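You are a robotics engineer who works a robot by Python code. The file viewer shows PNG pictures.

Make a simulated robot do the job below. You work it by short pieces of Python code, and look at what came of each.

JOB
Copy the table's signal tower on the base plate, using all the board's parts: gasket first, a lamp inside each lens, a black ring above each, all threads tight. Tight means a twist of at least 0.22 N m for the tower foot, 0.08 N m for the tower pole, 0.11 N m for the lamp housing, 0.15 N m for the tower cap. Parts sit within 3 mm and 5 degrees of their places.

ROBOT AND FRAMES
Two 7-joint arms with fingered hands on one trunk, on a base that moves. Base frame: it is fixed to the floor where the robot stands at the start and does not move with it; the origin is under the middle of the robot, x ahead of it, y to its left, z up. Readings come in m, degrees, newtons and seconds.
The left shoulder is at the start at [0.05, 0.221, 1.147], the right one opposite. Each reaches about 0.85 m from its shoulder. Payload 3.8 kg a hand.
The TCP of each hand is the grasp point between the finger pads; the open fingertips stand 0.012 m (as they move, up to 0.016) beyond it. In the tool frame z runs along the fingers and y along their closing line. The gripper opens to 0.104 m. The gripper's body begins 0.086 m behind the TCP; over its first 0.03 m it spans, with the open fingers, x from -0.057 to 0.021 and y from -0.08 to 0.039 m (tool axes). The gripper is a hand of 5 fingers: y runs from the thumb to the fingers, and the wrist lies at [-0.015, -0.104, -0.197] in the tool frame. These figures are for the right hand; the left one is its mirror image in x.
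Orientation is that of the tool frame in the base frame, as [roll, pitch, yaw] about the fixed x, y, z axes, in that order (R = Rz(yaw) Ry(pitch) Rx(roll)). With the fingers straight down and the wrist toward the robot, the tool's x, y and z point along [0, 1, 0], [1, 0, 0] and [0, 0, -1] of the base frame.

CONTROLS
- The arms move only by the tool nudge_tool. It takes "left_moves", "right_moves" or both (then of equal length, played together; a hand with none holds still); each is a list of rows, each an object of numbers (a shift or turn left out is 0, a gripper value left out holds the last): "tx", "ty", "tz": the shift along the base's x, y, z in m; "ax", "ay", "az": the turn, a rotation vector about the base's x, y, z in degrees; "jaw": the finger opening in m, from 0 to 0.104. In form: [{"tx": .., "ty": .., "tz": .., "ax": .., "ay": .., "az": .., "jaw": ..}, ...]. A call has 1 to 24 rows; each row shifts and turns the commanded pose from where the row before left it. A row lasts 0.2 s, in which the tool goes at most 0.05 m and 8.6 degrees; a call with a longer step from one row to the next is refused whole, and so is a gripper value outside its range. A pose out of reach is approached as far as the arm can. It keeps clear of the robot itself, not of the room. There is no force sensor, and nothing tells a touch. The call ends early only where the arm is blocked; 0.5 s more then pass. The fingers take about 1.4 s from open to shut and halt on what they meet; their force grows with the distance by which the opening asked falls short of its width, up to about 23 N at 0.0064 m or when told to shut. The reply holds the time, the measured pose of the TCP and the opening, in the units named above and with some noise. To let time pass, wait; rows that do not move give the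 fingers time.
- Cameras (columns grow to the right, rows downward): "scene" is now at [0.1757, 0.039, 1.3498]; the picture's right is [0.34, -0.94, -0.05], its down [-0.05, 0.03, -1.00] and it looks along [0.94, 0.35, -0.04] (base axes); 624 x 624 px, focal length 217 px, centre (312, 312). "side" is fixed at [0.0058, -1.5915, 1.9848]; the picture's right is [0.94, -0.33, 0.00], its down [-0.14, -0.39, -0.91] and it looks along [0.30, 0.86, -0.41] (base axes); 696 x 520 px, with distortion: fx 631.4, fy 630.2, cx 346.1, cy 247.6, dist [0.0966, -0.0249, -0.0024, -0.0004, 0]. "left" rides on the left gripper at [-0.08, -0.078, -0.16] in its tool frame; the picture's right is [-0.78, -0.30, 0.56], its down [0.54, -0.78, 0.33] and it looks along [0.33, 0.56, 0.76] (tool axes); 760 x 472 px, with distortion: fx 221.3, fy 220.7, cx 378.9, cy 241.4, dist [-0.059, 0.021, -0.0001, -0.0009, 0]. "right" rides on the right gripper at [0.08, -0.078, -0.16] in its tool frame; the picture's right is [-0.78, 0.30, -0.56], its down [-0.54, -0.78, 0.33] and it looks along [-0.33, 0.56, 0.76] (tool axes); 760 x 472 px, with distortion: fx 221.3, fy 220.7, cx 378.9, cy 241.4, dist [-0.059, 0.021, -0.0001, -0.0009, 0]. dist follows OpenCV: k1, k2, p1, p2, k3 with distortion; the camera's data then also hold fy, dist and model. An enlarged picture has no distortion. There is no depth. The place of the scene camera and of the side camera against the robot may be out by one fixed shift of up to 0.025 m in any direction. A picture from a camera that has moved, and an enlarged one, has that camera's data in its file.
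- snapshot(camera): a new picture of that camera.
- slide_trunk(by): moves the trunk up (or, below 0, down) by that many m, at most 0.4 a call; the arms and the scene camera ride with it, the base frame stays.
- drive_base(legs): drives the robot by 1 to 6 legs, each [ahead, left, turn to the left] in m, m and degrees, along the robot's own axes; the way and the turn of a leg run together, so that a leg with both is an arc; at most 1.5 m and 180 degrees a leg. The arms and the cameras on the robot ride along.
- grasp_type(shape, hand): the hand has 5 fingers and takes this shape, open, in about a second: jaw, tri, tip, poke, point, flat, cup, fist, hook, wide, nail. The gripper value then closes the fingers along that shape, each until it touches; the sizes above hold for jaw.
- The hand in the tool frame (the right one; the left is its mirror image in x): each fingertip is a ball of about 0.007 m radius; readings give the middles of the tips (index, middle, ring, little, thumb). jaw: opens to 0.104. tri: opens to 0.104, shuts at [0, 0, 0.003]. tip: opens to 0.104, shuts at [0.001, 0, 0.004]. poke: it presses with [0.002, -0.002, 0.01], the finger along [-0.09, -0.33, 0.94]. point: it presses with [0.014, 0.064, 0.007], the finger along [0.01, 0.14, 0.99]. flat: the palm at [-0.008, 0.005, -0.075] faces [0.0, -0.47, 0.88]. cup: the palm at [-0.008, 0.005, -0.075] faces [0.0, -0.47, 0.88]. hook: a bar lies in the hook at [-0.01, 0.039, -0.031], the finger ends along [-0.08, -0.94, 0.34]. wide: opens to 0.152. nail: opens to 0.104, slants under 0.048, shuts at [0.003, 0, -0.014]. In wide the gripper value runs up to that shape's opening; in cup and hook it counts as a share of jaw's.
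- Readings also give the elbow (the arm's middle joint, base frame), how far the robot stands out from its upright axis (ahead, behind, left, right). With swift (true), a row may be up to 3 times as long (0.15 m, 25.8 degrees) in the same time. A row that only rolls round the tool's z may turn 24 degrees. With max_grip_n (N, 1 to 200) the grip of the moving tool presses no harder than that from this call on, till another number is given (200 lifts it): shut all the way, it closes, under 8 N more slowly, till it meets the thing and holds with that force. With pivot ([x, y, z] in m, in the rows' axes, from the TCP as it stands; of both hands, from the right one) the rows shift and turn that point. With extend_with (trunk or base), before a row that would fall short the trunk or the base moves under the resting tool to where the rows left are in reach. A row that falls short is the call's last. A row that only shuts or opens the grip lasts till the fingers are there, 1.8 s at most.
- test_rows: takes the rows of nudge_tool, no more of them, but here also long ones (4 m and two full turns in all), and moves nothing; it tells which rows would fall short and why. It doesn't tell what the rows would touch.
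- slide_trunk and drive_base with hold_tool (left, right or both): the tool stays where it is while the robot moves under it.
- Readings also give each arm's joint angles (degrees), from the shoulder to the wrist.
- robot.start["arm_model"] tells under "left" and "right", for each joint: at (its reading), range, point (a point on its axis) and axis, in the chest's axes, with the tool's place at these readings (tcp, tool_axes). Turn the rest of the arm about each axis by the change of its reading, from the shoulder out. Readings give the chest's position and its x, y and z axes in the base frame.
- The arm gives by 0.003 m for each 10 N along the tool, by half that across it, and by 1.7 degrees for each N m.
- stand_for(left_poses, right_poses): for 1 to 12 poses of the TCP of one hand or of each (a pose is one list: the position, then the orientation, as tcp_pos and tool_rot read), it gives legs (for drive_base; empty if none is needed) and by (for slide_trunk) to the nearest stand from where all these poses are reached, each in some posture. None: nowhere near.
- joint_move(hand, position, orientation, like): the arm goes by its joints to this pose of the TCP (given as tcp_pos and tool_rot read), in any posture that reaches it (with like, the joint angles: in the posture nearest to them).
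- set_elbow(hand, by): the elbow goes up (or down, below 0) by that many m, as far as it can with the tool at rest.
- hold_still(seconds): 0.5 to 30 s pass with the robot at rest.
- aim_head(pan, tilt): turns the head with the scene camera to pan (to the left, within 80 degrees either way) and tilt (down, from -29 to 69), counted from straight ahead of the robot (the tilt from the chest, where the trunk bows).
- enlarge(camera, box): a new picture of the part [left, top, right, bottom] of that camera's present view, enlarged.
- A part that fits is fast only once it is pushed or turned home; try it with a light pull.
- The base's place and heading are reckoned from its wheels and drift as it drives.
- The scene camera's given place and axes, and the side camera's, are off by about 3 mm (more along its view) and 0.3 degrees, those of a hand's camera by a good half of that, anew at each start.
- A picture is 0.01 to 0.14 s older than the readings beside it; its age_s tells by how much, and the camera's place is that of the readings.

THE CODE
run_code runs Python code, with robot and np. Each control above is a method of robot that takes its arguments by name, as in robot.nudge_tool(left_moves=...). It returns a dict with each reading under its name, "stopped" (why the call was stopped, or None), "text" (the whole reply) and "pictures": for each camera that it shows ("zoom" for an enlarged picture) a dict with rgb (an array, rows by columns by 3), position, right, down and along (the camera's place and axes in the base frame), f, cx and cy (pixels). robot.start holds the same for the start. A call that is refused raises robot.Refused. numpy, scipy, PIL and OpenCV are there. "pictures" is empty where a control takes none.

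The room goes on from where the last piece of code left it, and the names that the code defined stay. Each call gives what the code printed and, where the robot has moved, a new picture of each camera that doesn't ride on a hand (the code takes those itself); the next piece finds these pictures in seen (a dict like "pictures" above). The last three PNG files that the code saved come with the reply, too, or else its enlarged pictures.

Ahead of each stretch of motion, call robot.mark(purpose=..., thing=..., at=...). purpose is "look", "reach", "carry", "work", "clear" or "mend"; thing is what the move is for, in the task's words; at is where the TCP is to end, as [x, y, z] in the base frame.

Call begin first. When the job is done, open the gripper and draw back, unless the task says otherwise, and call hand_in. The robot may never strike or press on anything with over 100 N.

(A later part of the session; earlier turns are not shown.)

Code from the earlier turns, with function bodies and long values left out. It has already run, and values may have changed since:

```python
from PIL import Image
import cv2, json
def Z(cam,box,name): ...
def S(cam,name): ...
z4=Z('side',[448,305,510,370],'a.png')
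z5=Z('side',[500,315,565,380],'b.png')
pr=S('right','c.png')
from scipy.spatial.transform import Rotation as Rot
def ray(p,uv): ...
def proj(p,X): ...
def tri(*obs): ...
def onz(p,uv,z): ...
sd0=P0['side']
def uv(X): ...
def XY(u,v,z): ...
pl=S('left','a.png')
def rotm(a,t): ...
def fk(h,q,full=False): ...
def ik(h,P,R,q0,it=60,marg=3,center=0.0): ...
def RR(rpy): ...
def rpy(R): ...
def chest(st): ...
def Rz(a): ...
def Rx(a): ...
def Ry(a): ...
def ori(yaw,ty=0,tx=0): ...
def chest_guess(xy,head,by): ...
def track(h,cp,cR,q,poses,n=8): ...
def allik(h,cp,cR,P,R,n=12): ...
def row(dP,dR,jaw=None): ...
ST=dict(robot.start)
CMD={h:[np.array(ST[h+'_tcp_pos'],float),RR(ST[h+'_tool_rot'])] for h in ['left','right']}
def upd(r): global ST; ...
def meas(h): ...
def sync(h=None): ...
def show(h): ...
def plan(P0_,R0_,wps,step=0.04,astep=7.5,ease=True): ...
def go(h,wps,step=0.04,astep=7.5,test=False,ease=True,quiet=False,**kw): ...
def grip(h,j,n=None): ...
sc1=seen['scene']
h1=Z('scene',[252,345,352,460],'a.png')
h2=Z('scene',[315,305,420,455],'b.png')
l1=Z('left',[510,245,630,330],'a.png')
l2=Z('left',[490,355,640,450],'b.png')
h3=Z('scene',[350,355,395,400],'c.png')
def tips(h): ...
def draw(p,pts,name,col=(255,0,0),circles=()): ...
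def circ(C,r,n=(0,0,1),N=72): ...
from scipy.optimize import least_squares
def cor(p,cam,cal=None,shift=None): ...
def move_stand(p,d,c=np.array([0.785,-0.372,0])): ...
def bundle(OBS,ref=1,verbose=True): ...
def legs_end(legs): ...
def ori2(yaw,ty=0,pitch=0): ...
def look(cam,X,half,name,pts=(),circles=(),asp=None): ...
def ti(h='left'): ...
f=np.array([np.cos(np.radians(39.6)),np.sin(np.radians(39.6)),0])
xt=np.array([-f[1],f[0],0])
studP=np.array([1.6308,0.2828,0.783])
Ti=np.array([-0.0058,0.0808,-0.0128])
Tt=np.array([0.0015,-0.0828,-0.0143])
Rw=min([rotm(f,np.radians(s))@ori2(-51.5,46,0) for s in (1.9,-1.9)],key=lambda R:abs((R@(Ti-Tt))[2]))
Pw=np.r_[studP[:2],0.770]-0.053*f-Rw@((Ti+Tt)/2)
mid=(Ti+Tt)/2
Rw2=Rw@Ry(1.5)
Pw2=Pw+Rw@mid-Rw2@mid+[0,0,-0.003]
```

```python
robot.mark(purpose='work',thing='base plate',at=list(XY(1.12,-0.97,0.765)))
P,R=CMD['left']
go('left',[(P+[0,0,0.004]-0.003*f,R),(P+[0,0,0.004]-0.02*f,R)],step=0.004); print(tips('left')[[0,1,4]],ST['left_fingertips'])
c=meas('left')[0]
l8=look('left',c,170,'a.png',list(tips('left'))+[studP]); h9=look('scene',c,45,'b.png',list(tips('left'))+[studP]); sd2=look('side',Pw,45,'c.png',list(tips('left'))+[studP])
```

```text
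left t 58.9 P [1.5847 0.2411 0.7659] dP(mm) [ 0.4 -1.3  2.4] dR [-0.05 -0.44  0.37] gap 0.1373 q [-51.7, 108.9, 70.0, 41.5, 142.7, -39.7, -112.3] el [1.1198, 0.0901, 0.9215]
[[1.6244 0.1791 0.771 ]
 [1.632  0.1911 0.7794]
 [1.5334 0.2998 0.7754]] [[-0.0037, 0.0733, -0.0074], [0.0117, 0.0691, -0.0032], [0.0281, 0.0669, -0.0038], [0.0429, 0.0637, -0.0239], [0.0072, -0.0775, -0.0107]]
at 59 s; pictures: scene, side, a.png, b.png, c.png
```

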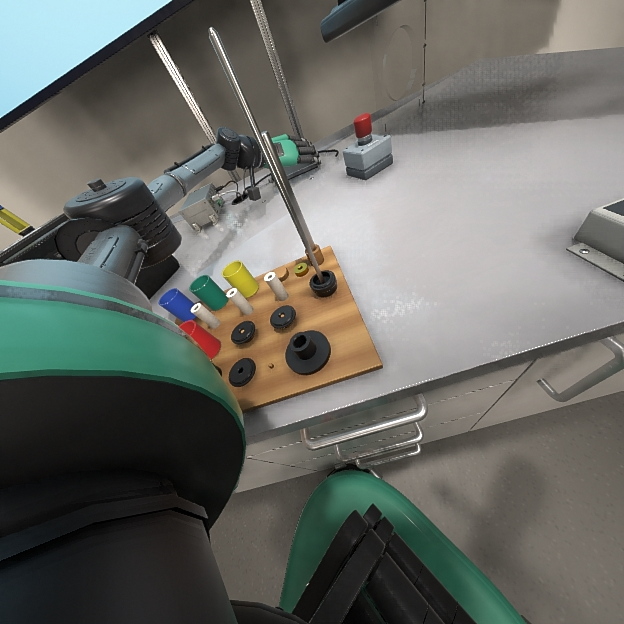

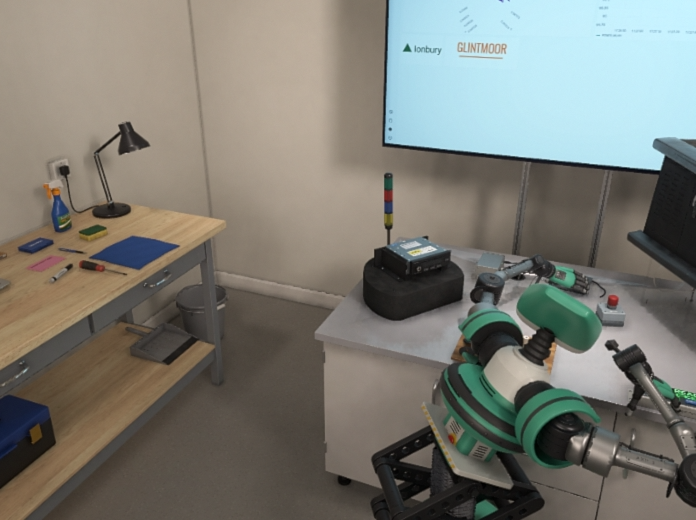

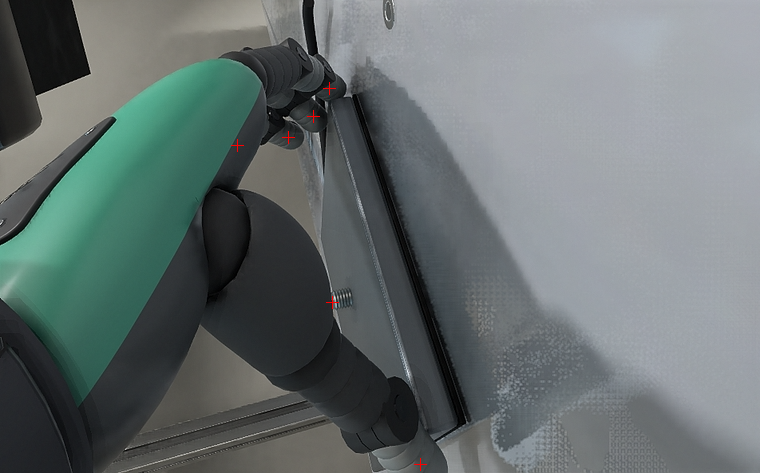

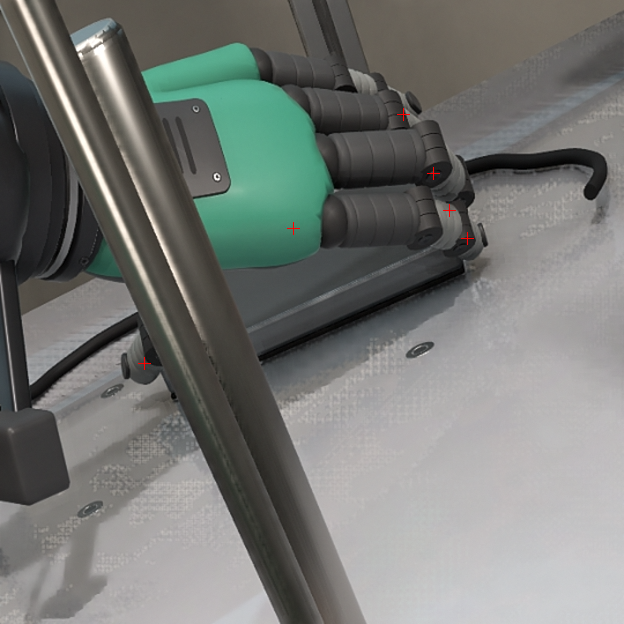

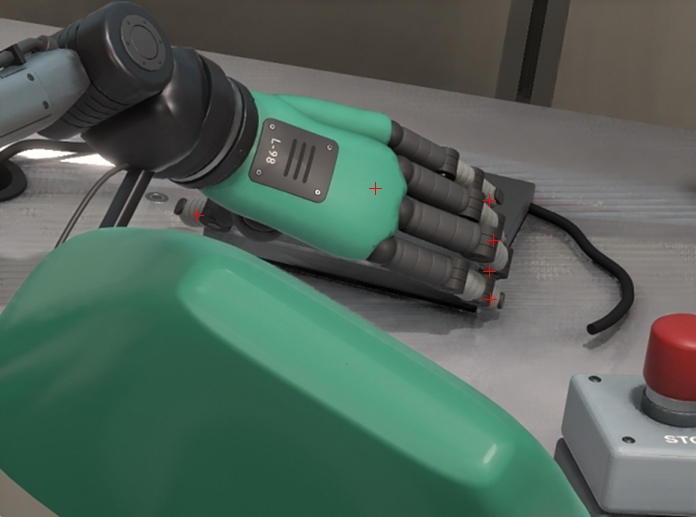

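```python
print('stud',onz(cor(l8,'left'),(335,299),0.783))
robot.mark(purpose='mend',thing='base plate',at=[1.599,0.257,0.78])
P,R=CMD['left']
go('left',[(P+[0,0,0.006],R,0.15),(P+[0,0,0.04],R,0.15)],step=0.012,quiet=True)
r=upd(robot.grasp_type(shape='tip',hand='left'))
yawh=35.0; fh=np.array([np.cos(np.radians(yawh)),np.sin(np.radians(yawh)),0]); xh=np.array([-fh[1],fh[0],0])
Rh=ori2(yawh,0,-10)
Ph=np.r_[studP[:2],0]-0.045*fh; Ph[2]=0.808
go('left',[(Ph-0.035*fh+[0,0,0.012],ori2(0,18,-5)),(Ph,Rh)],step=0.025); print(ST['left_fingertips'],tips('left')[[0,4]]); print('elbow',uv(np.array(ST['left_elbow'])))
l8=look('left',studP,70,'a.png',list(tips('left'))+[studP])
```

```text
stud [1.6164 0.2761 0.783 ]
left t 66.3 P [1.5918 0.2566 0.8075] dP(mm) [-2.1 -0.4 -0.5] dR [ 0.12 -0.16  0.2 ] gap 0.0975 q [-42.4, 129.2, 45.7, 22.1, 110.8, -45.3, 13.6] el [1.1866, 0.0265, 0.9601]
[[-0.0005, 0.0588, 0.0021], [0.0093, -0.0023, -0.0476], [0.0251, -0.0075, -0.0552], [0.0357, -0.0082, -0.0611], [0.0, -0.0593, 0.0019]] [[1.6397 0.2898 0.8158]
 [1.5444 0.2232 0.7951]]
elbow [ 0.8182 -0.8598  0.9601]
at 66 s; pictures: scene, side, a.png
```

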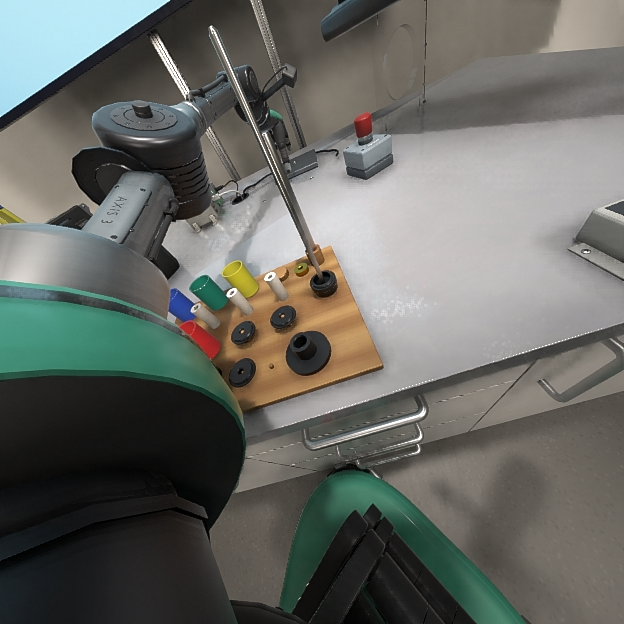

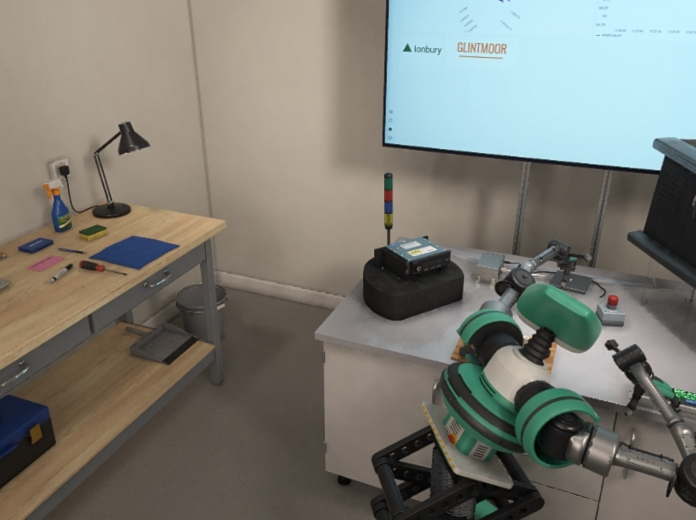

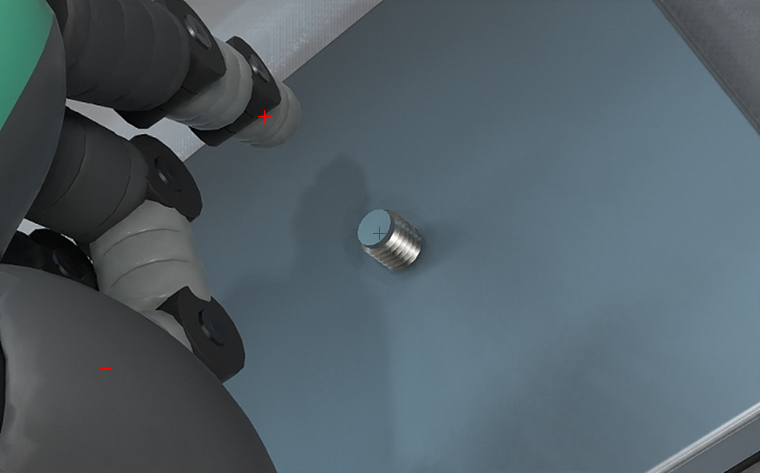

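```python
X=onz(cor(l8,'left'),(374,227),0.7835); print(X)
studP=np.array([1.6310,0.2831,0.7835])
Ph=np.r_[studP[:2],0]-0.039*fh+0.0005*xh; Ph[2]=0.7785
go('left',[(Ph,Rh,0.09)],step=0.012); ti()
go('left',[(Ph+[0,0,-0.001],Rh,0.078),(Ph+[0,0,-0.002],Rh,0.066)],step=0.0007,ease=False,max_grip_n=8); ti()
w=tips('left')[0]-studP; print('along',w@fh,'lat',w@xh)
l8=look('left',studP,50,'a.png',list(tips('left'))+[studP]); h9=look('scene',studP,25,'b.png',list(tips('left'))+[studP]); sd2=look('side',studP,25,'c.png',list(tips('left'))+[studP])
```

```text
[1.6319 0.2841 0.7835]
left t 69.9 P [1.5953 0.2593 0.7801] dP(mm) [-3.5 -1.8  1.6] dR [-0.14  0.02  0.3 ] gap 0.089 q [-54.4, 135.1, 52.7, 6.6, 118.4, -45.8, 4.6] el [1.2112, -0.0053, 0.9247]
  idx [-0.0003  0.0529  0.0038] thb [ 0.     -0.0528  0.003 ] world [1.6385 0.2896 0.7855] [1.5533 0.2295 0.7681]
left t 80.5 P [1.5951 0.2603 0.7801] dP(mm) [-3.7 -0.8  3.6] dR [ 0.03 -0.22  0.5 ] gap 0.081 q [-51.1, 131.9, 50.8, 14.2, 114.5, -43.9, 9.3] el [1.2024, 0.0131, 0.9353]
  idx [-0.0001  0.0513  0.0041] thb [-0.0003 -0.0376  0.0044] world [1.6368 0.29   0.7851] [1.5658 0.239  0.7691]
along 0.008729026613176679 lat 0.002270475648018024
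at 81 s; pictures: scene, side, a.png, b.png, c.png
```

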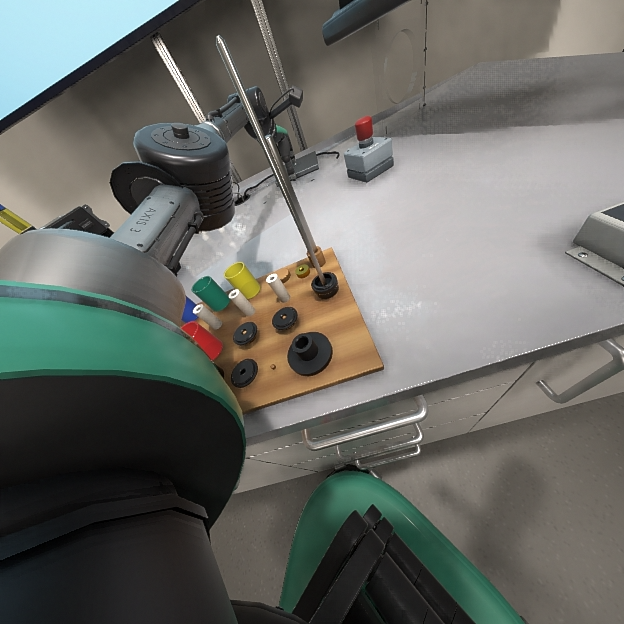

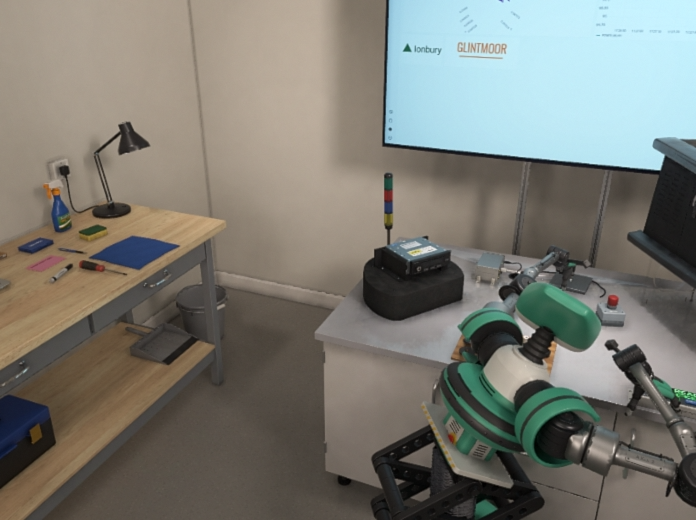

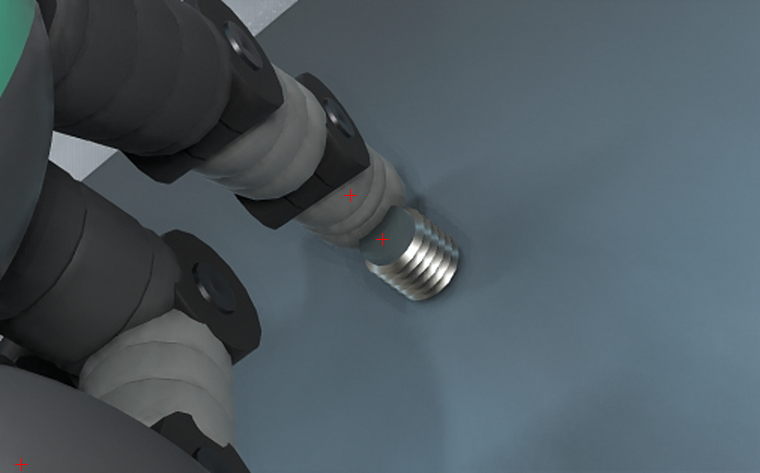

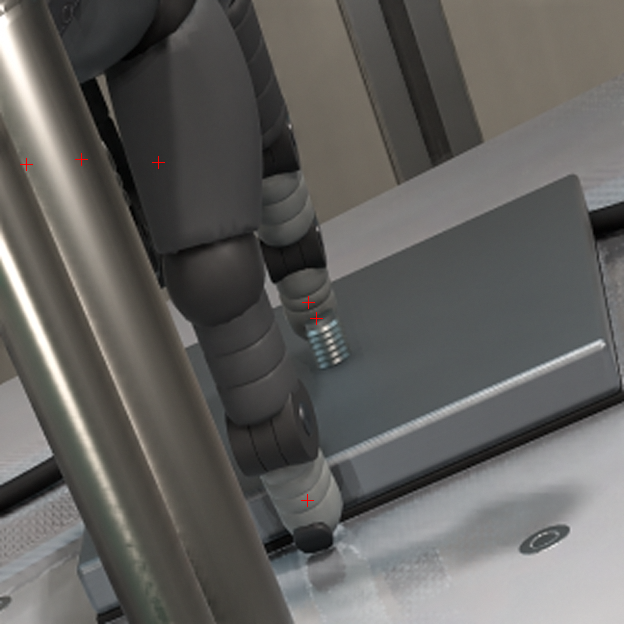

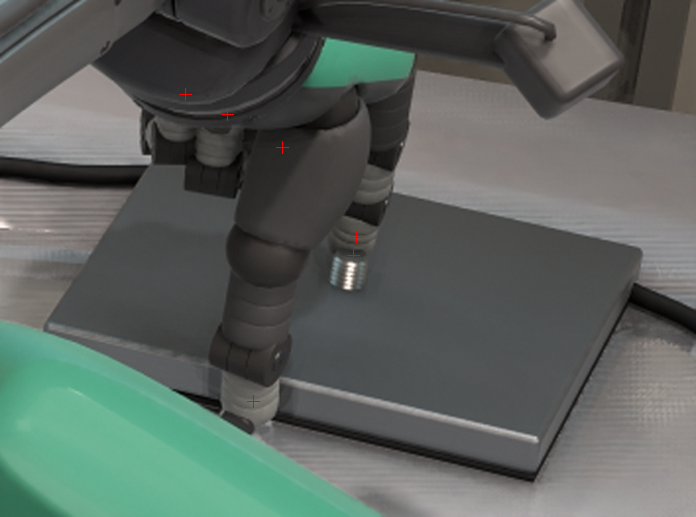

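```python
robot.mark(purpose='work',thing='base plate',at=list(XY(1.10,-0.98,0.78)))
P,R=CMD['left']; Tt=np.array([0,-0.0376,0.0044]); th0=P+R@Tt
dpull=-np.array([np.cos(np.radians(44)),np.sin(np.radians(44)),0])
def at_thumb(d,pitch,dz=0): 
    R=ori2(yawh,0,pitch); return (th0+dpull*d+[0,0,dz]-R@Tt,R)
go('left',[(*at_thumb(0.004,-9.3,0.001),0.06)],max_grip_n=14); ti()
go('left',[at_thumb(0.008,-8.2,0.0015),at_thumb(0.02,-8.0,0.0015)],step=0.003,max_grip_n=19); ti()
l8=look('left',studP,50,'a.png',list(tips('left'))+[studP]); h9=look('scene',studP,25,'b.png',list(tips('left'))+[studP]); sd2=look('side',studP,25,'c.png',list(tips('left'))+[studP])
```

```text
left t 81.9 P [1.5935 0.259  0.7792] dP(mm) [-2.5  0.6  2.1] dR [ 0.37 -0.35  0.6 ] gap 0.0775 q [-48.2, 130.0, 48.5, 19.5, 111.8, -43.4, 13.1] el [1.1924, 0.018, 0.9423]
  idx [0.0009 0.0522 0.0041] thb [ 0.0001 -0.0343  0.0036] world [1.6354 0.2901 0.784 ] [1.5664 0.2398 0.7698]
left t 83.8 P [1.584  0.2468 0.7826] dP(mm) [-0.7 -0.7  5.9] dR [ 0.16 -0.75  0.1 ] gap 0.0306 q [-39.5, 124.5, 43.1, 33.6, 104.7, -42.9, 21.6] el [1.1682, 0.0421, 0.962]
  idx [-0.0002  0.0171  0.0021] thb [ 0.0002 -0.0198  0.0023] world [1.5982 0.2565 0.7831] [1.5682 0.2359 0.7773]
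at 84 s; pictures: scene, side, a.png, b.png, c.png
```

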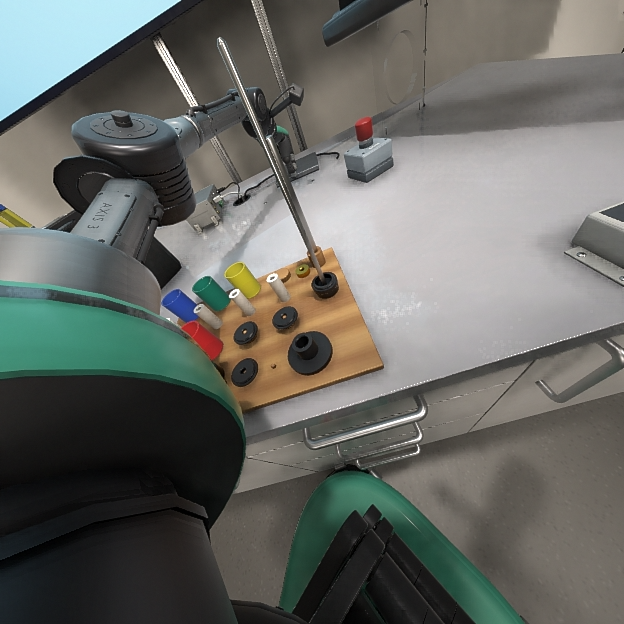

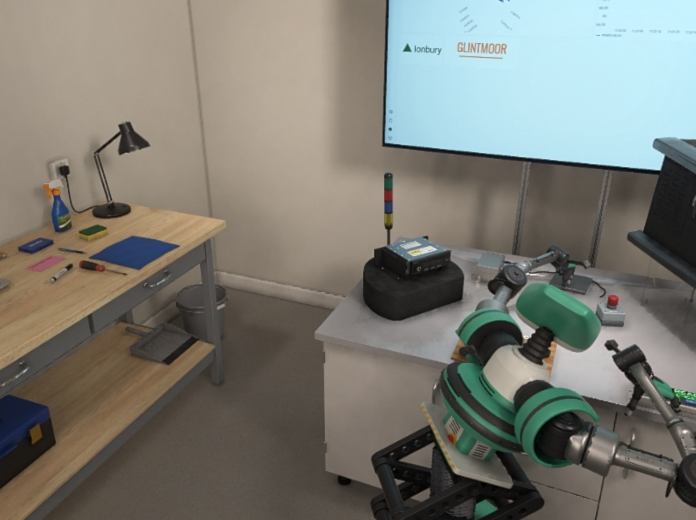

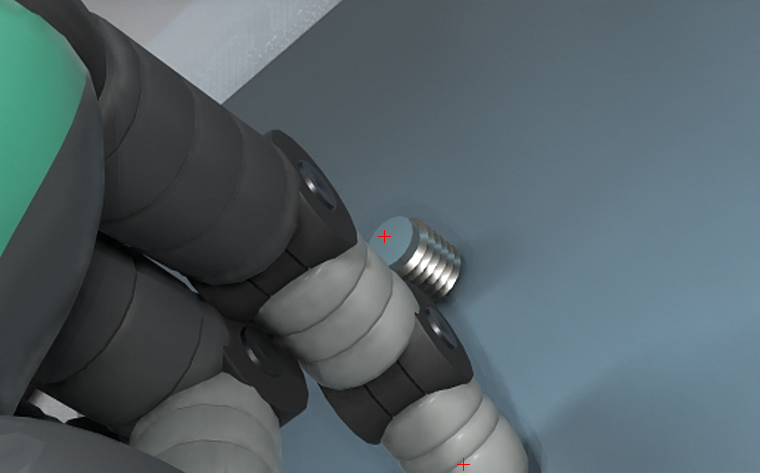

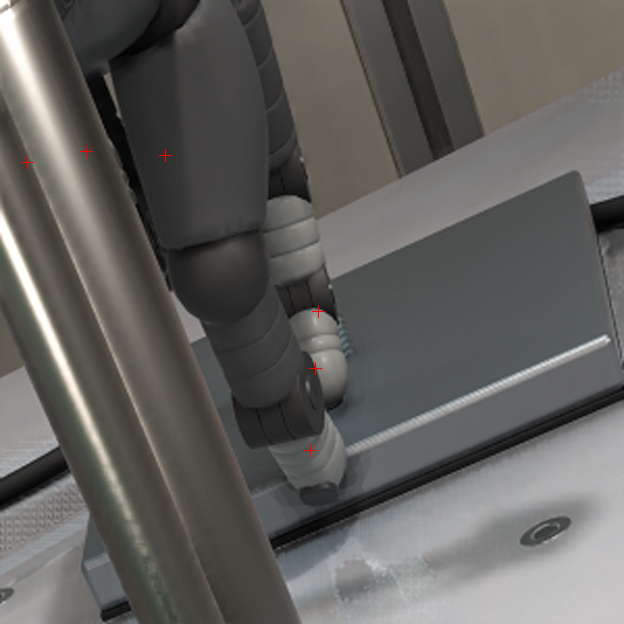

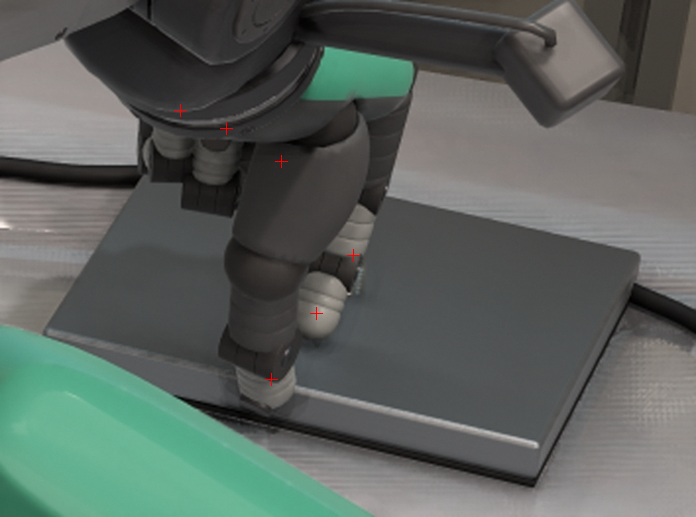

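```python
robot.mark(purpose='clear',thing='base plate',at=list(meas('left')[0]+[0,0,0.03]))
P,R=CMD['left']
go('left',[(P+[0,0,0.012],R,0.06),(P+[-0.01,-0.008,0.04],R,0.07)],step=0.02,max_grip_n=200)
import matplotlib; matplotlib.use('Agg'); import matplotlib.pyplot as plt
def greenpts(p,cam,mask_box):
    im=p['rgb'].astype(int); g=(im[...,1]>im[...,0]+25)&(im[...,1]>im[...,2]+5)
    m=np.zeros_like(g); x0,y0,x1,y1=mask_box; m[y0:y1,x0:x1]=1; g=(g&m).astype(np.uint8)
    cs,_=cv2.findContours(g,cv2.RETR_EXTERNAL,cv2.CHAIN_APPROX_NONE); c=max(cs,key=len)[::3,0]
    return cor(p,cam),c
fig,ax=plt.subplots(1,3,figsize=(18,6))
for a,z in zip(ax,[0.12,0.18,0.24]):
    for (p,cam,box,base) in [(pl,'left',(540,320,760,472),(-0.0015,0.0014,0.3)),(pr,'right',(0,370,270,472),(-0.0015,0.0014,0.3)),(sc1,'scene',(260,520,430,624),(0.7852,-0.3724,0)),(seen['scene'],'scene',(270,460,540,624),ST['robot x, y, heading'])]:
        q,c=greenpts(p,cam,box); X=np.array([onz(q,px,z) for px in c]); X=(X-[base[0],base[1],0])@Rz(base[2])
        a.plot(-X[:,1],X[:,0],'.',ms=2)
    a.set_aspect('equal'); a.grid(); a.set_xlim(-.45,.45); a.set_ylim(-.3,.5); a.set_title(str(z))
plt.tight_layout(); plt.savefig('a.png',dpi=70)
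print('wall',uv(onz(cor(sd0,'side'),(250,297),0)))
```

```text
left t 85.3 P [1.5716 0.238  0.815 ] dP(mm) [-3.1 -1.5 -1.7] dR [-0.08 -0.06  0.2 ] gap 0.07 q [-29.9, 122.0, 40.2, 41.1, 99.2, -47.4, 25.1] el [1.1479, 0.0534, 0.9846]
Traceback (most recent call last):
  File "code54", line 5, in <module>
    import matplotlib; matplotlib.use('Agg'); import matplotlib.pyplot as plt
    ^^^^^^^^^^^^^^^^^
ModuleNotFoundError: No module named 'matplotlib'
at 85 s; pictures: scene, side
```

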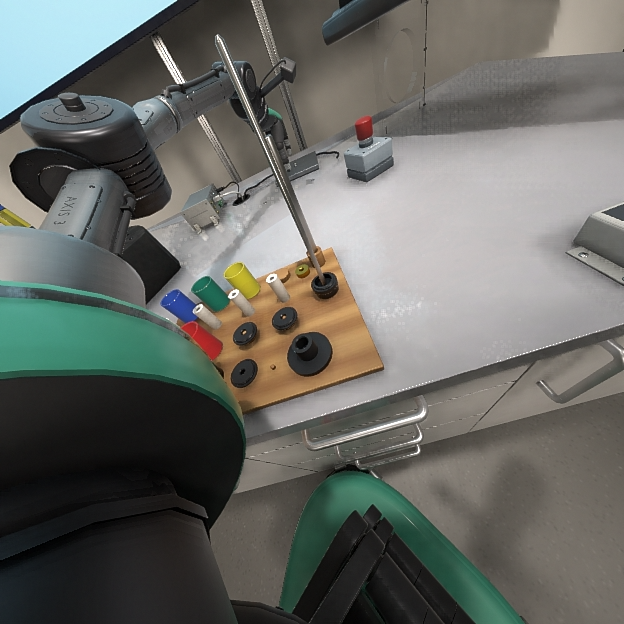

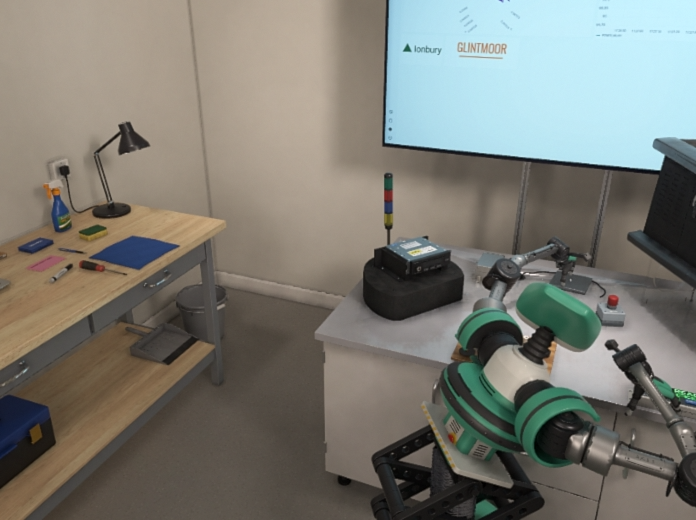

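```python
def greenpts(p,cam,mask_box):
    im=p['rgb'].astype(int); g=(im[...,1]>im[...,0]+25)&(im[...,1]>im[...,2]+5)
    m=np.zeros_like(g); x0,y0,x1,y1=mask_box; m[y0:y1,x0:x1]=1; g=(g&m).astype(np.uint8)
    cs,_=cv2.findContours(g,cv2.RETR_EXTERNAL,cv2.CHAIN_APPROX_NONE); c=max(cs,key=len)[::2,0]
    return cor(p,cam),c
ims=[]
for z in [0.10,0.18,0.26]:
    im=np.full((450,450,3),255,np.uint8)
    for k in range(0,450,50): im[k,:]=200; im[:,k]=200
    cv2.circle(im,(250,250),3,(0,0,0),-1)
    for col,(p,cam,box,base) in zip([(255,0,0),(0,0,255),(0,150,0),(200,0,200)],[(pl,'left',(540,320,760,472),(-0.0015,0.0014,0.3)),(pr,'right',(0,370,270,472),(-0.0015,0.0014,0.3)),(sc1,'scene',(260,520,430,624),(0.7852,-0.3724,0)),(seen['scene'],'scene',(270,460,540,624),ST['robot x, y, heading'])]):
        q,c=greenpts(p,cam,box); X=np.array([onz(q,px,z) for px in c]); X=(X-[base[0],base[1],0])@Rz(base[2])
        for x in X: cv2.circle(im,(int(250-500*x[1]),int(250-500*x[0])),1,col,-1)
    ims.append(im)
Image.fromarray(np.hstack(ims)).save('a.png')
print('wall',uv(onz(cor(sd0,'side'),(250,297),0)))
hb=Z('scene',[270,410,450,590],'b.png')
```

```text
wall [1.8717 0.8846 0.    ]
at 85 s; pictures: a.png, b.png
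```

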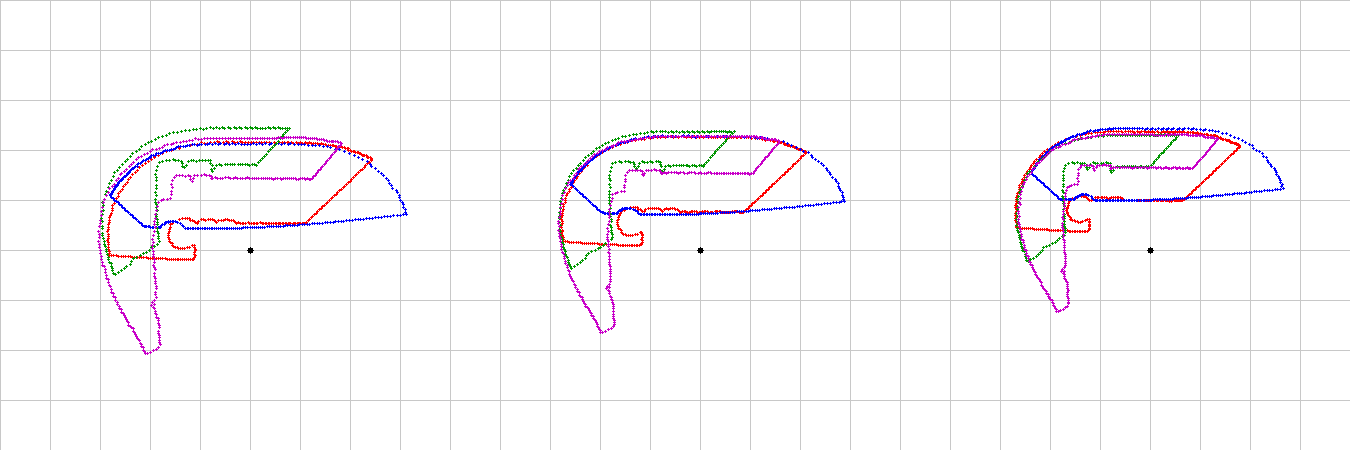

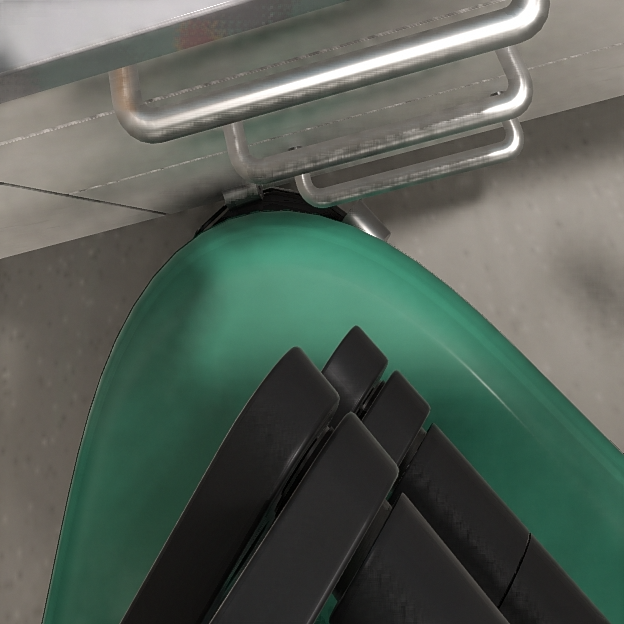

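```python
from scipy.ndimage import map_coordinates, gaussian_filter
def edges(p,C,r,n=(0,0,1),w=6,N=72,arc=None,sig=1.0):
    """edge points near the projected circle"""
    X=circ(C,r,n,N); q=proj(p,X); t=np.roll(q,-1,0)-np.roll(q,1,0); nr=np.stack([t[:,1],-t[:,0]],1); nr/=np.linalg.norm(nr,axis=1)[:,None]
    key='_g%g'%sig
    if key not in p: p[key]=gaussian_filter(p['rgb'].astype(float),(sig,sig,0))
    im=p[key]; s=np.arange(-w,w+0.01,0.25); out=[]; H,W=im.shape[:2]
    v=np.array(p['position'])-np.array(C); nn=np.array(n,float)/np.linalg.norm(n); v=v-nn*(v@nn); v/=np.linalg.norm(v)
    for i in range(N):
        c=((X[i]-C)@v)/r
        if arc=='near' and c<0.1: continue
        if arc=='far' and c>-0.1: continue
        pts=q[i]+s[:,None]*nr[i]
        if pts.min()<1 or pts[:,0].max()>W-2 or pts[:,1].max()>H-2: continue
        pr_=np.stack([map_coordinates(im[...,k],[pts[:,1]-0.5,pts[:,0]-0.5],order=1) for k in range(3)],1)
        g=np.linalg.norm(np.gradient(pr_,axis=0),axis=1)*4; j=np.argmax(g*(1-0.3*(s/w)**2))
        if 0<j<len(s)-1 and g[j]>2.5: out.append(pts[j])
    return np.array(out)
def cdist(p,C,r,n,E):
    q=proj(p,circ(C,r,n,180)); d=E[:,None,:]-q[None]; j=np.argmin((d**2).sum(2),1)
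    t=q[(j+1)%180]-q[j-1]; nr=np.stack([t[:,1],-t[:,0]],1); nr/=np.linalg.norm(nr,axis=1)[:,None]
    return ((E-q[j])*nr).sum(1)
def fitc(ps,C,r,free='xyzr',ws=(8,4,3),arc=None,n=(0,0,1),verbose=True):
    if not isinstance(ps,list): ps=[ps]
    x=np.r_[np.array(C,float),r]; idx=['xyzr'.index(c) for c in free]
    for w in ws:
        Es=[edges(p,x[:3],x[3],n,w,arc=arc) for p in ps]
        def fr(y):
            z=x.copy(); z[idx]=y; return np.concatenate([cdist(p,z[:3],z[3],n,E) for p,E in zip(ps,Es) if len(E)])
        o=least_squares(fr,x[idx],x_scale=1e-3,loss='cauchy',f_scale=0.7); x[idx]=o.x
    if verbose: print('fit',x,'uv',uv(x[:3])[:2],'inl',int((np.abs(o.fun)<1).sum()),'/',len(o.fun))
    return x[:3],x[3]
H1,H2,L1,L2,H3=cor(h1,'scene'),cor(h2,'scene'),cor(l1,'left'),cor(l2,'left'),cor(h3,'scene')
Z4,Z5=cor(z4,'side'),cor(z5,'side')
Z4,Z5=[move_stand(p,np.array([-0.002,0.0001,-0.0026])) for p in (Z4,Z5)]
G={}
def F(name,ps,obs,r,**k):
    X,e=tri(*obs); print(name,end=' '); G[name]=fitc(ps,X,r,**k)
F('gasket',[H1,Z4],[(H1,(178,473)),(Z4,(255,367))],0.03)
F('footboss',[H2,Z5],[(H2,(316,489)),(Z5,(310,357))],0.0125,ws=(5,3))
F('foothole',[H2,Z5],[(H2,(316,489)),(Z5,(310,357))],0.0075,ws=(4,3))
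F('flange',[H2,Z5],[(H2,(316,510)),(Z5,(305,398))],0.03,arc='far')
F('yellow',[H1,Z4],[(H1,(433,69)),(Z4,(596,157))],0.02,arc='far')
F('lamp4',[H1,Z5,L1],[(H1,(574,156)),(Z5,(299,178))],0.0085,ws=(4,3))
F('brass',[H3,Z5,L1],[(H3,(172,185)),(Z5,(391,217))],0.012,ws=(5,3))
F('well',[H3,Z5,L1],[(H3,(407,408)),(Z5,(444,276))],0.013,ws=(5,3))
F('ringflat',[H1,Z4,L2],[(H1,(448,447)),(Z4,(510,423))],0.017,ws=(5,3))
cs=[(c,r) for c,r in G.values()]
draw(H1,[],'a.png',circles=cs); draw(H2,[],'b.png',circles=cs); draw(Z5,[],'c.png',circles=cs)
```

```text
gasket fit [ 0.9709 -0.0498  0.7844  0.0269] uv [ 0.6166 -0.7516] inl 102 / 120
footboss fit [ 1.1167 -0.174   0.7977  0.012 ] uv [ 0.6228 -0.943 ] inl 123 / 127
foothole fit [ 1.1167 -0.174   0.7978  0.008 ] uv [ 0.6229 -0.9431] inl 130 / 137
flange fit [ 1.1167 -0.174   0.7767  0.0269] uv [ 0.6229 -0.9431] inl 59 / 65
yellow fit [1.1639 0.0001 0.8186 0.0182] uv [ 0.7834 -0.8608] inl 67 / 67
lamp4 fit [ 1.1736 -0.0781  0.8131  0.0085] uv [ 0.732  -0.9206] inl 216 / 216
brass fit [ 1.228  -0.0736  0.7783  0.0115] uv [ 0.772  -0.9578] inl 202 / 216
well fit [ 1.2082 -0.137   0.7926  0.0122] uv [ 0.7118 -0.9858] inl 150 / 195
ringflat fit [ 1.0568 -0.1127  0.7755  0.0171] uv [ 0.6279 -0.8575] inl 118 / 200
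at 85 s; pictures: a.png, b.png, c.png
```

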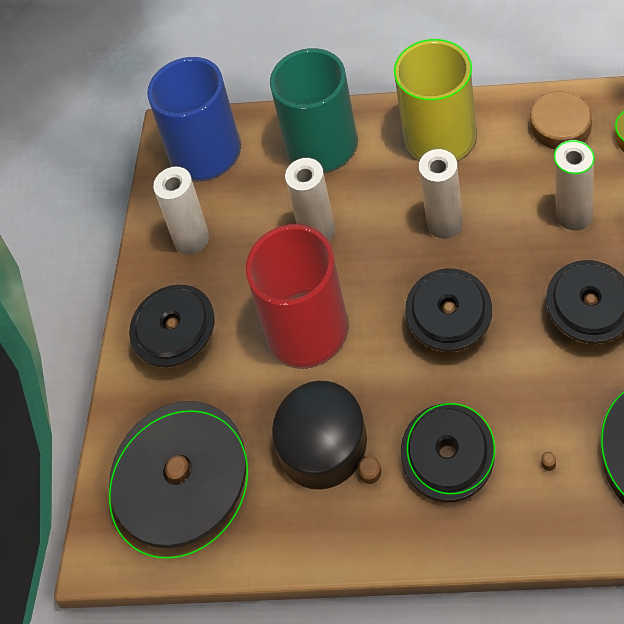

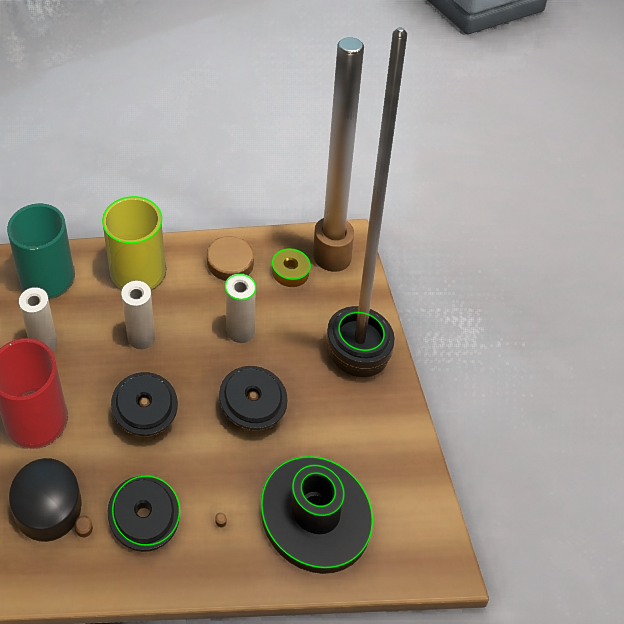

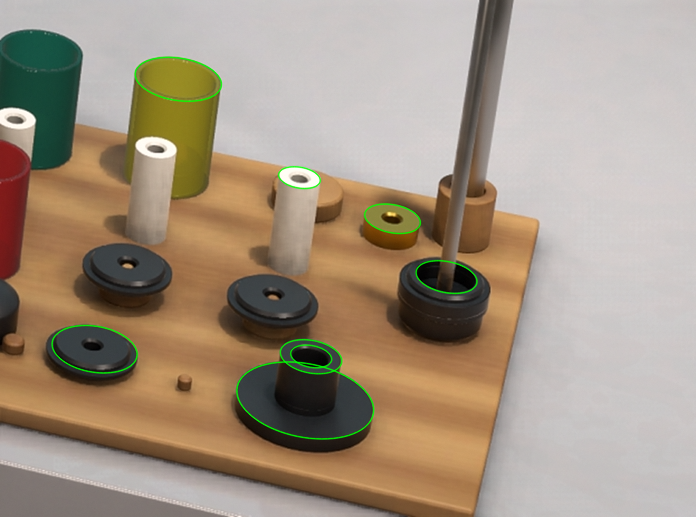

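```python
robot.mark(purpose='reach',thing='base plate',at=[1.60,0.28,0.775])
r=upd(robot.grasp_type(shape='hook',hand='left')); print(ST['left_fingertips'],ST['left_finger_gap'])
c=meas('left')[0]+[0,0,0.04]
lk=Z('left',[230,150,480,420],'a.png'); draw(cor(lk,'left'),tips('left'),'a.png'); hk=look('scene',c,40,'b.png',list(tips('left'))); sk=look('side',c,35,'c.png',list(tips('left'))); Pk,Rk=meas('left')
```

```text
[[-0.0074, 0.0368, -0.014], [0.01, 0.04, -0.0084], [0.0287, 0.0321, -0.0145], [0.0462, 0.0236, -0.0293], [-0.0478, 0.0481, -0.0415]] 0.0404
at 87 s; pictures: scene, side, a.png, b.png, c.png
```

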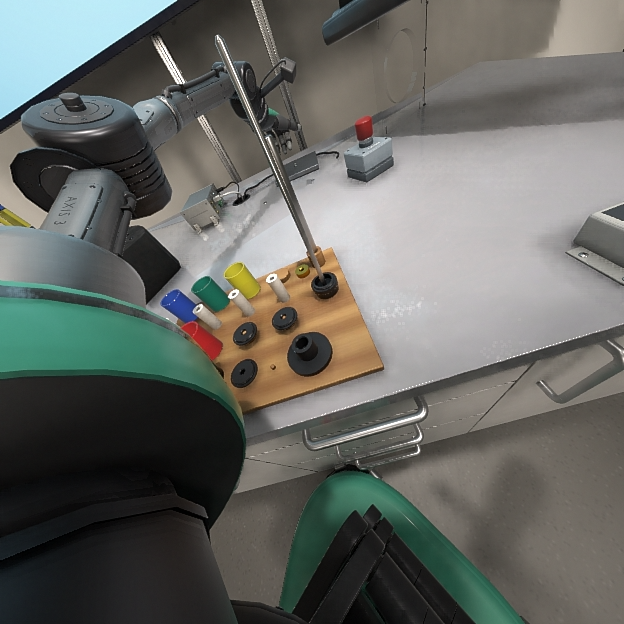

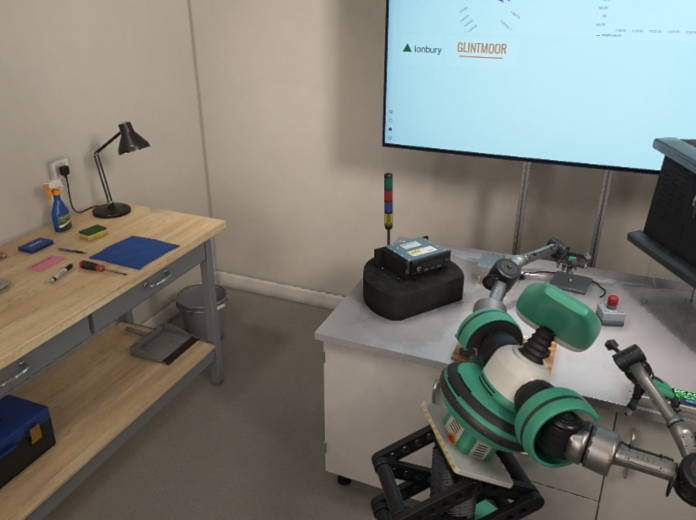

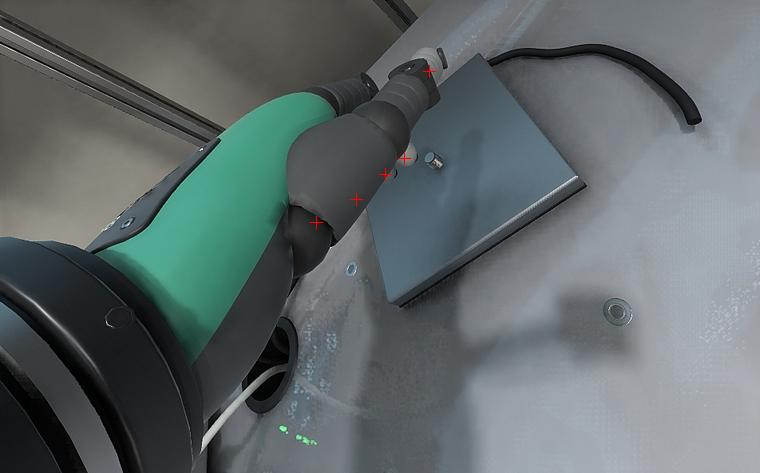

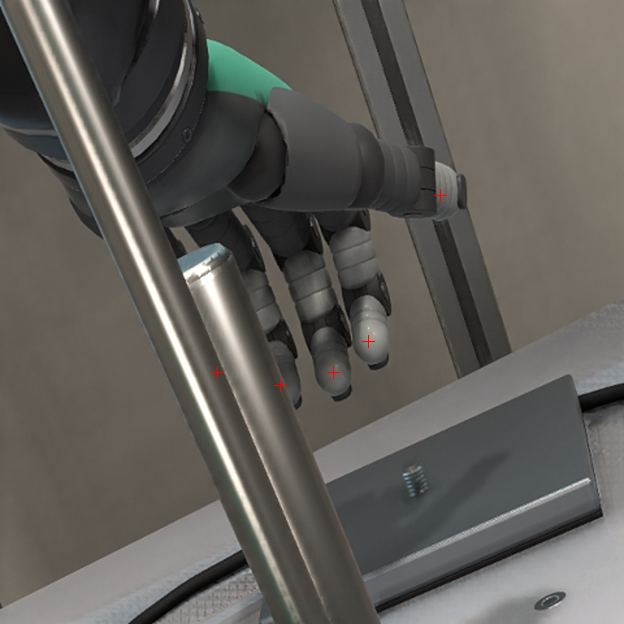

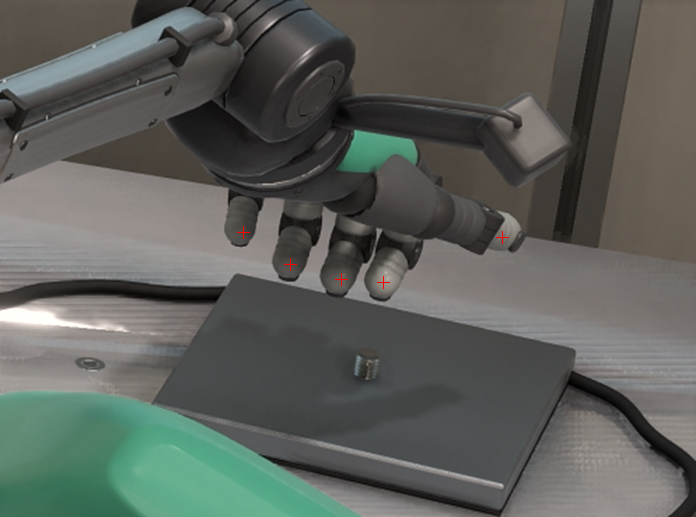

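```python
TL=np.array([0.0462,0.0236,-0.0293]); DL=np.array([0.08,-0.94,0.34]); DL/=np.linalg.norm(DL)
CL=TL-0.008*DL; WR=np.array([0.015,-0.1045,-0.1972])
cp,cR=chest(ST); SH=cp+cR@np.array([0.0397,0.221,0]); print('shoulder',SH,uv(SH),np.linalg.norm((studP-SH)[:2]))
def hookpose(ty,dyaw=0,clear=0.004,z=0.7805,pitch=None):
    if pitch is None: pitch=-np.degrees(np.arctan2((Ry(ty)@DL)[2],0.94))
    R=ori2(0,ty,pitch); w=R@(CL-WR); d=studP-SH
    yaw=np.degrees(np.arctan2(d[1],d[0])-np.arctan2(w[1],w[0]))+dyaw; R=ori2(yaw,ty,pitch)
    l=R@DL; n=np.array([l[1],-l[0],0]); n/=np.linalg.norm(n)
    if n@d>0: n=-n
    C=np.r_[studP[:2],z]-n*(0.011+clear)
    return C-R@CL,R,n,yaw,pitch,np.hypot(*w[:2]),C-R@(CL-WR)
for ty in [-55,-60,-65,-70]:
  for dyaw in [0,6]:
    P,R,n,yaw,pitch,off,W=hookpose(ty,dyaw)
    rows,_=plan(*CMD['left'],[(P+[0,0,0.03]-0.01*fh,R),(P,R)])
    o=track('left',cp,cR,np.array(ST['left_joint angles']),[(P+[0,0,0.03]-0.01*fh,R),(P,R)]); q,e=o[-1]
    print(ty,dyaw,'yaw',round(yaw),'pitch',round(pitch,1),'off',round(off,3),'n',round(np.degrees(np.arctan2(n[1],n[0]))%360),'wrist',uv(W),round(np.linalg.norm(W-SH),4),q.round(),uv(cp+cR@fk('left',q,True)[2][3]),robot.test_rows(left_moves=rows)['text'].split('\n')[0][:110])
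print([ (P+R@np.array(t))[2].round(4) for t in ST['left_fingertips']])
```

```text
shoulder [ 0.9642 -0.1608  0.9105] [ 0.53   -0.8214  0.9105] 0.8010409360022355
-55 0 yaw 70 pitch -15.5 off 0.201 n 175 wrist [ 1.1214 -0.979   0.8598] 0.6141 [-52. 129.  35.  30.  64.  -4. 128.] [ 0.8204 -0.8619  0.9249] every row is in reach
-55 6 yaw 76 pitch -15.5 off 0.201 n 181 wrist [ 1.1186 -0.9986  0.8598] 0.6168 [-54. 133.  33.  27.  60. -10. 136.] [ 0.8178 -0.8783  0.9202] every row is in reach
-60 0 yaw 73 pitch -14.2 off 0.203 n 179 wrist [ 1.1197 -0.9777  0.8528] 0.6128 [-57. 126.  53.  32.  36.  -7. 145.] [ 0.8222 -0.8497  0.9132] every row is in reach
-60 6 yaw 79 pitch -14.2 off 0.203 n 185 wrist [ 1.1167 -0.9975  0.8528] 0.6153 [-56. 130.  43.  29.  39. -12. 154.] [ 0.8194 -0.8704  0.9156] every row is in reach
-65 0 yaw 75 pitch -12.9 off 0.206 n 183 wrist [ 1.1179 -0.9764  0.8452] 0.6115 [-62. 123.  67.  33.  18.  -9. 158.] [ 0.8227 -0.8418  0.9017] every row is in reach
-65 6 yaw 81 pitch -12.9 off 0.206 n 189 wrist [ 1.1148 -0.9964  0.8452] 0.6139 [-58. 128.  52.  31.  23. -15. 167.] [ 0.8207 -0.8625  0.9093] every row is in reach
-70 0 yaw 78 pitch -11.5 off 0.208 n 186 wrist [ 1.1161 -0.9752  0.837 ] 0.6104 [-63. 122.  70.  35.   8. -11. 169.] [ 0.823  -0.8356  0.9005] every row is in reach
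-70 6 yaw 84 pitch -11.5 off 0.208 n 192 wrist [ 1.1129 -0.9954  0.837 ] 0.6128 [-63. 126.  67.  32.  12. -18. 169.] [ 0.8217 -0.8529  0.8993] every row is in reach
[np.float64(0.8244), np.float64(0.8071), np.float64(0.7904), np.float64(0.7775), np.float64(0.873)]
at 87 s; pictures: scene, side
```

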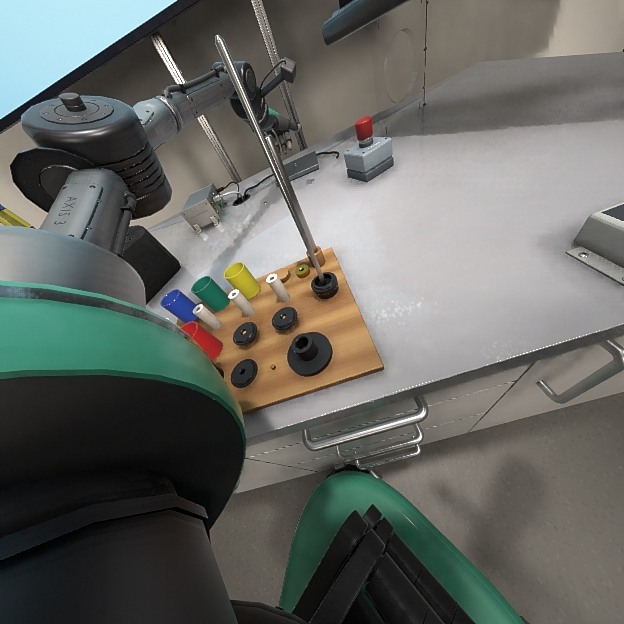

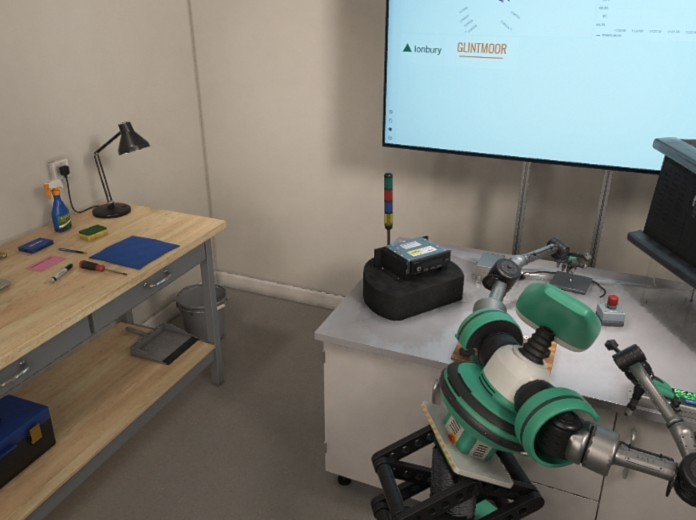

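```python
Pk,Rk,nk,_,_,_,_=hookpose(-62,0)
go('left',[(Pk+[0,0,0.045]-0.02*fh,Rot.from_rotvec(Rot.from_matrix(Rk@CMD['left'][1].T).as_rotvec()*0.75).as_matrix()@CMD['left'][1]),(Pk+[0,0,0.018]-0.002*fh,Rk)],step=0.02); print(tips('left')); print('elbow',uv(np.array(ST['left_elbow'])))
lk=look('left',studP,50,'a.png',list(tips('left'))+[studP]); hk=look('scene',studP,30,'b.png',list(tips('left'))+[studP]); sk=look('side',studP,30,'c.png',list(tips('left'))+[studP])
```

```text
left t 89.7 P [1.6782 0.233  0.8128] dP(mm) [-3.7 -0.5 -2.8] dR [-0.03  0.11  0.6 ] gap 0.0404 q [-54.3, 122.0, 56.8, 37.8, 31.2, -11.1, 146.4] el [1.1684, 0.0499, 0.9184]
[[1.6754 0.263  0.8352]
 [1.675  0.2722 0.8172]
 [1.6613 0.2742 0.802 ]
 [1.6387 0.2717 0.7926]
 [1.6742 0.2671 0.885 ]]
elbow [ 0.8233 -0.8306  0.9184]
at 90 s; pictures: scene, side, a.png, b.png, c.png
```

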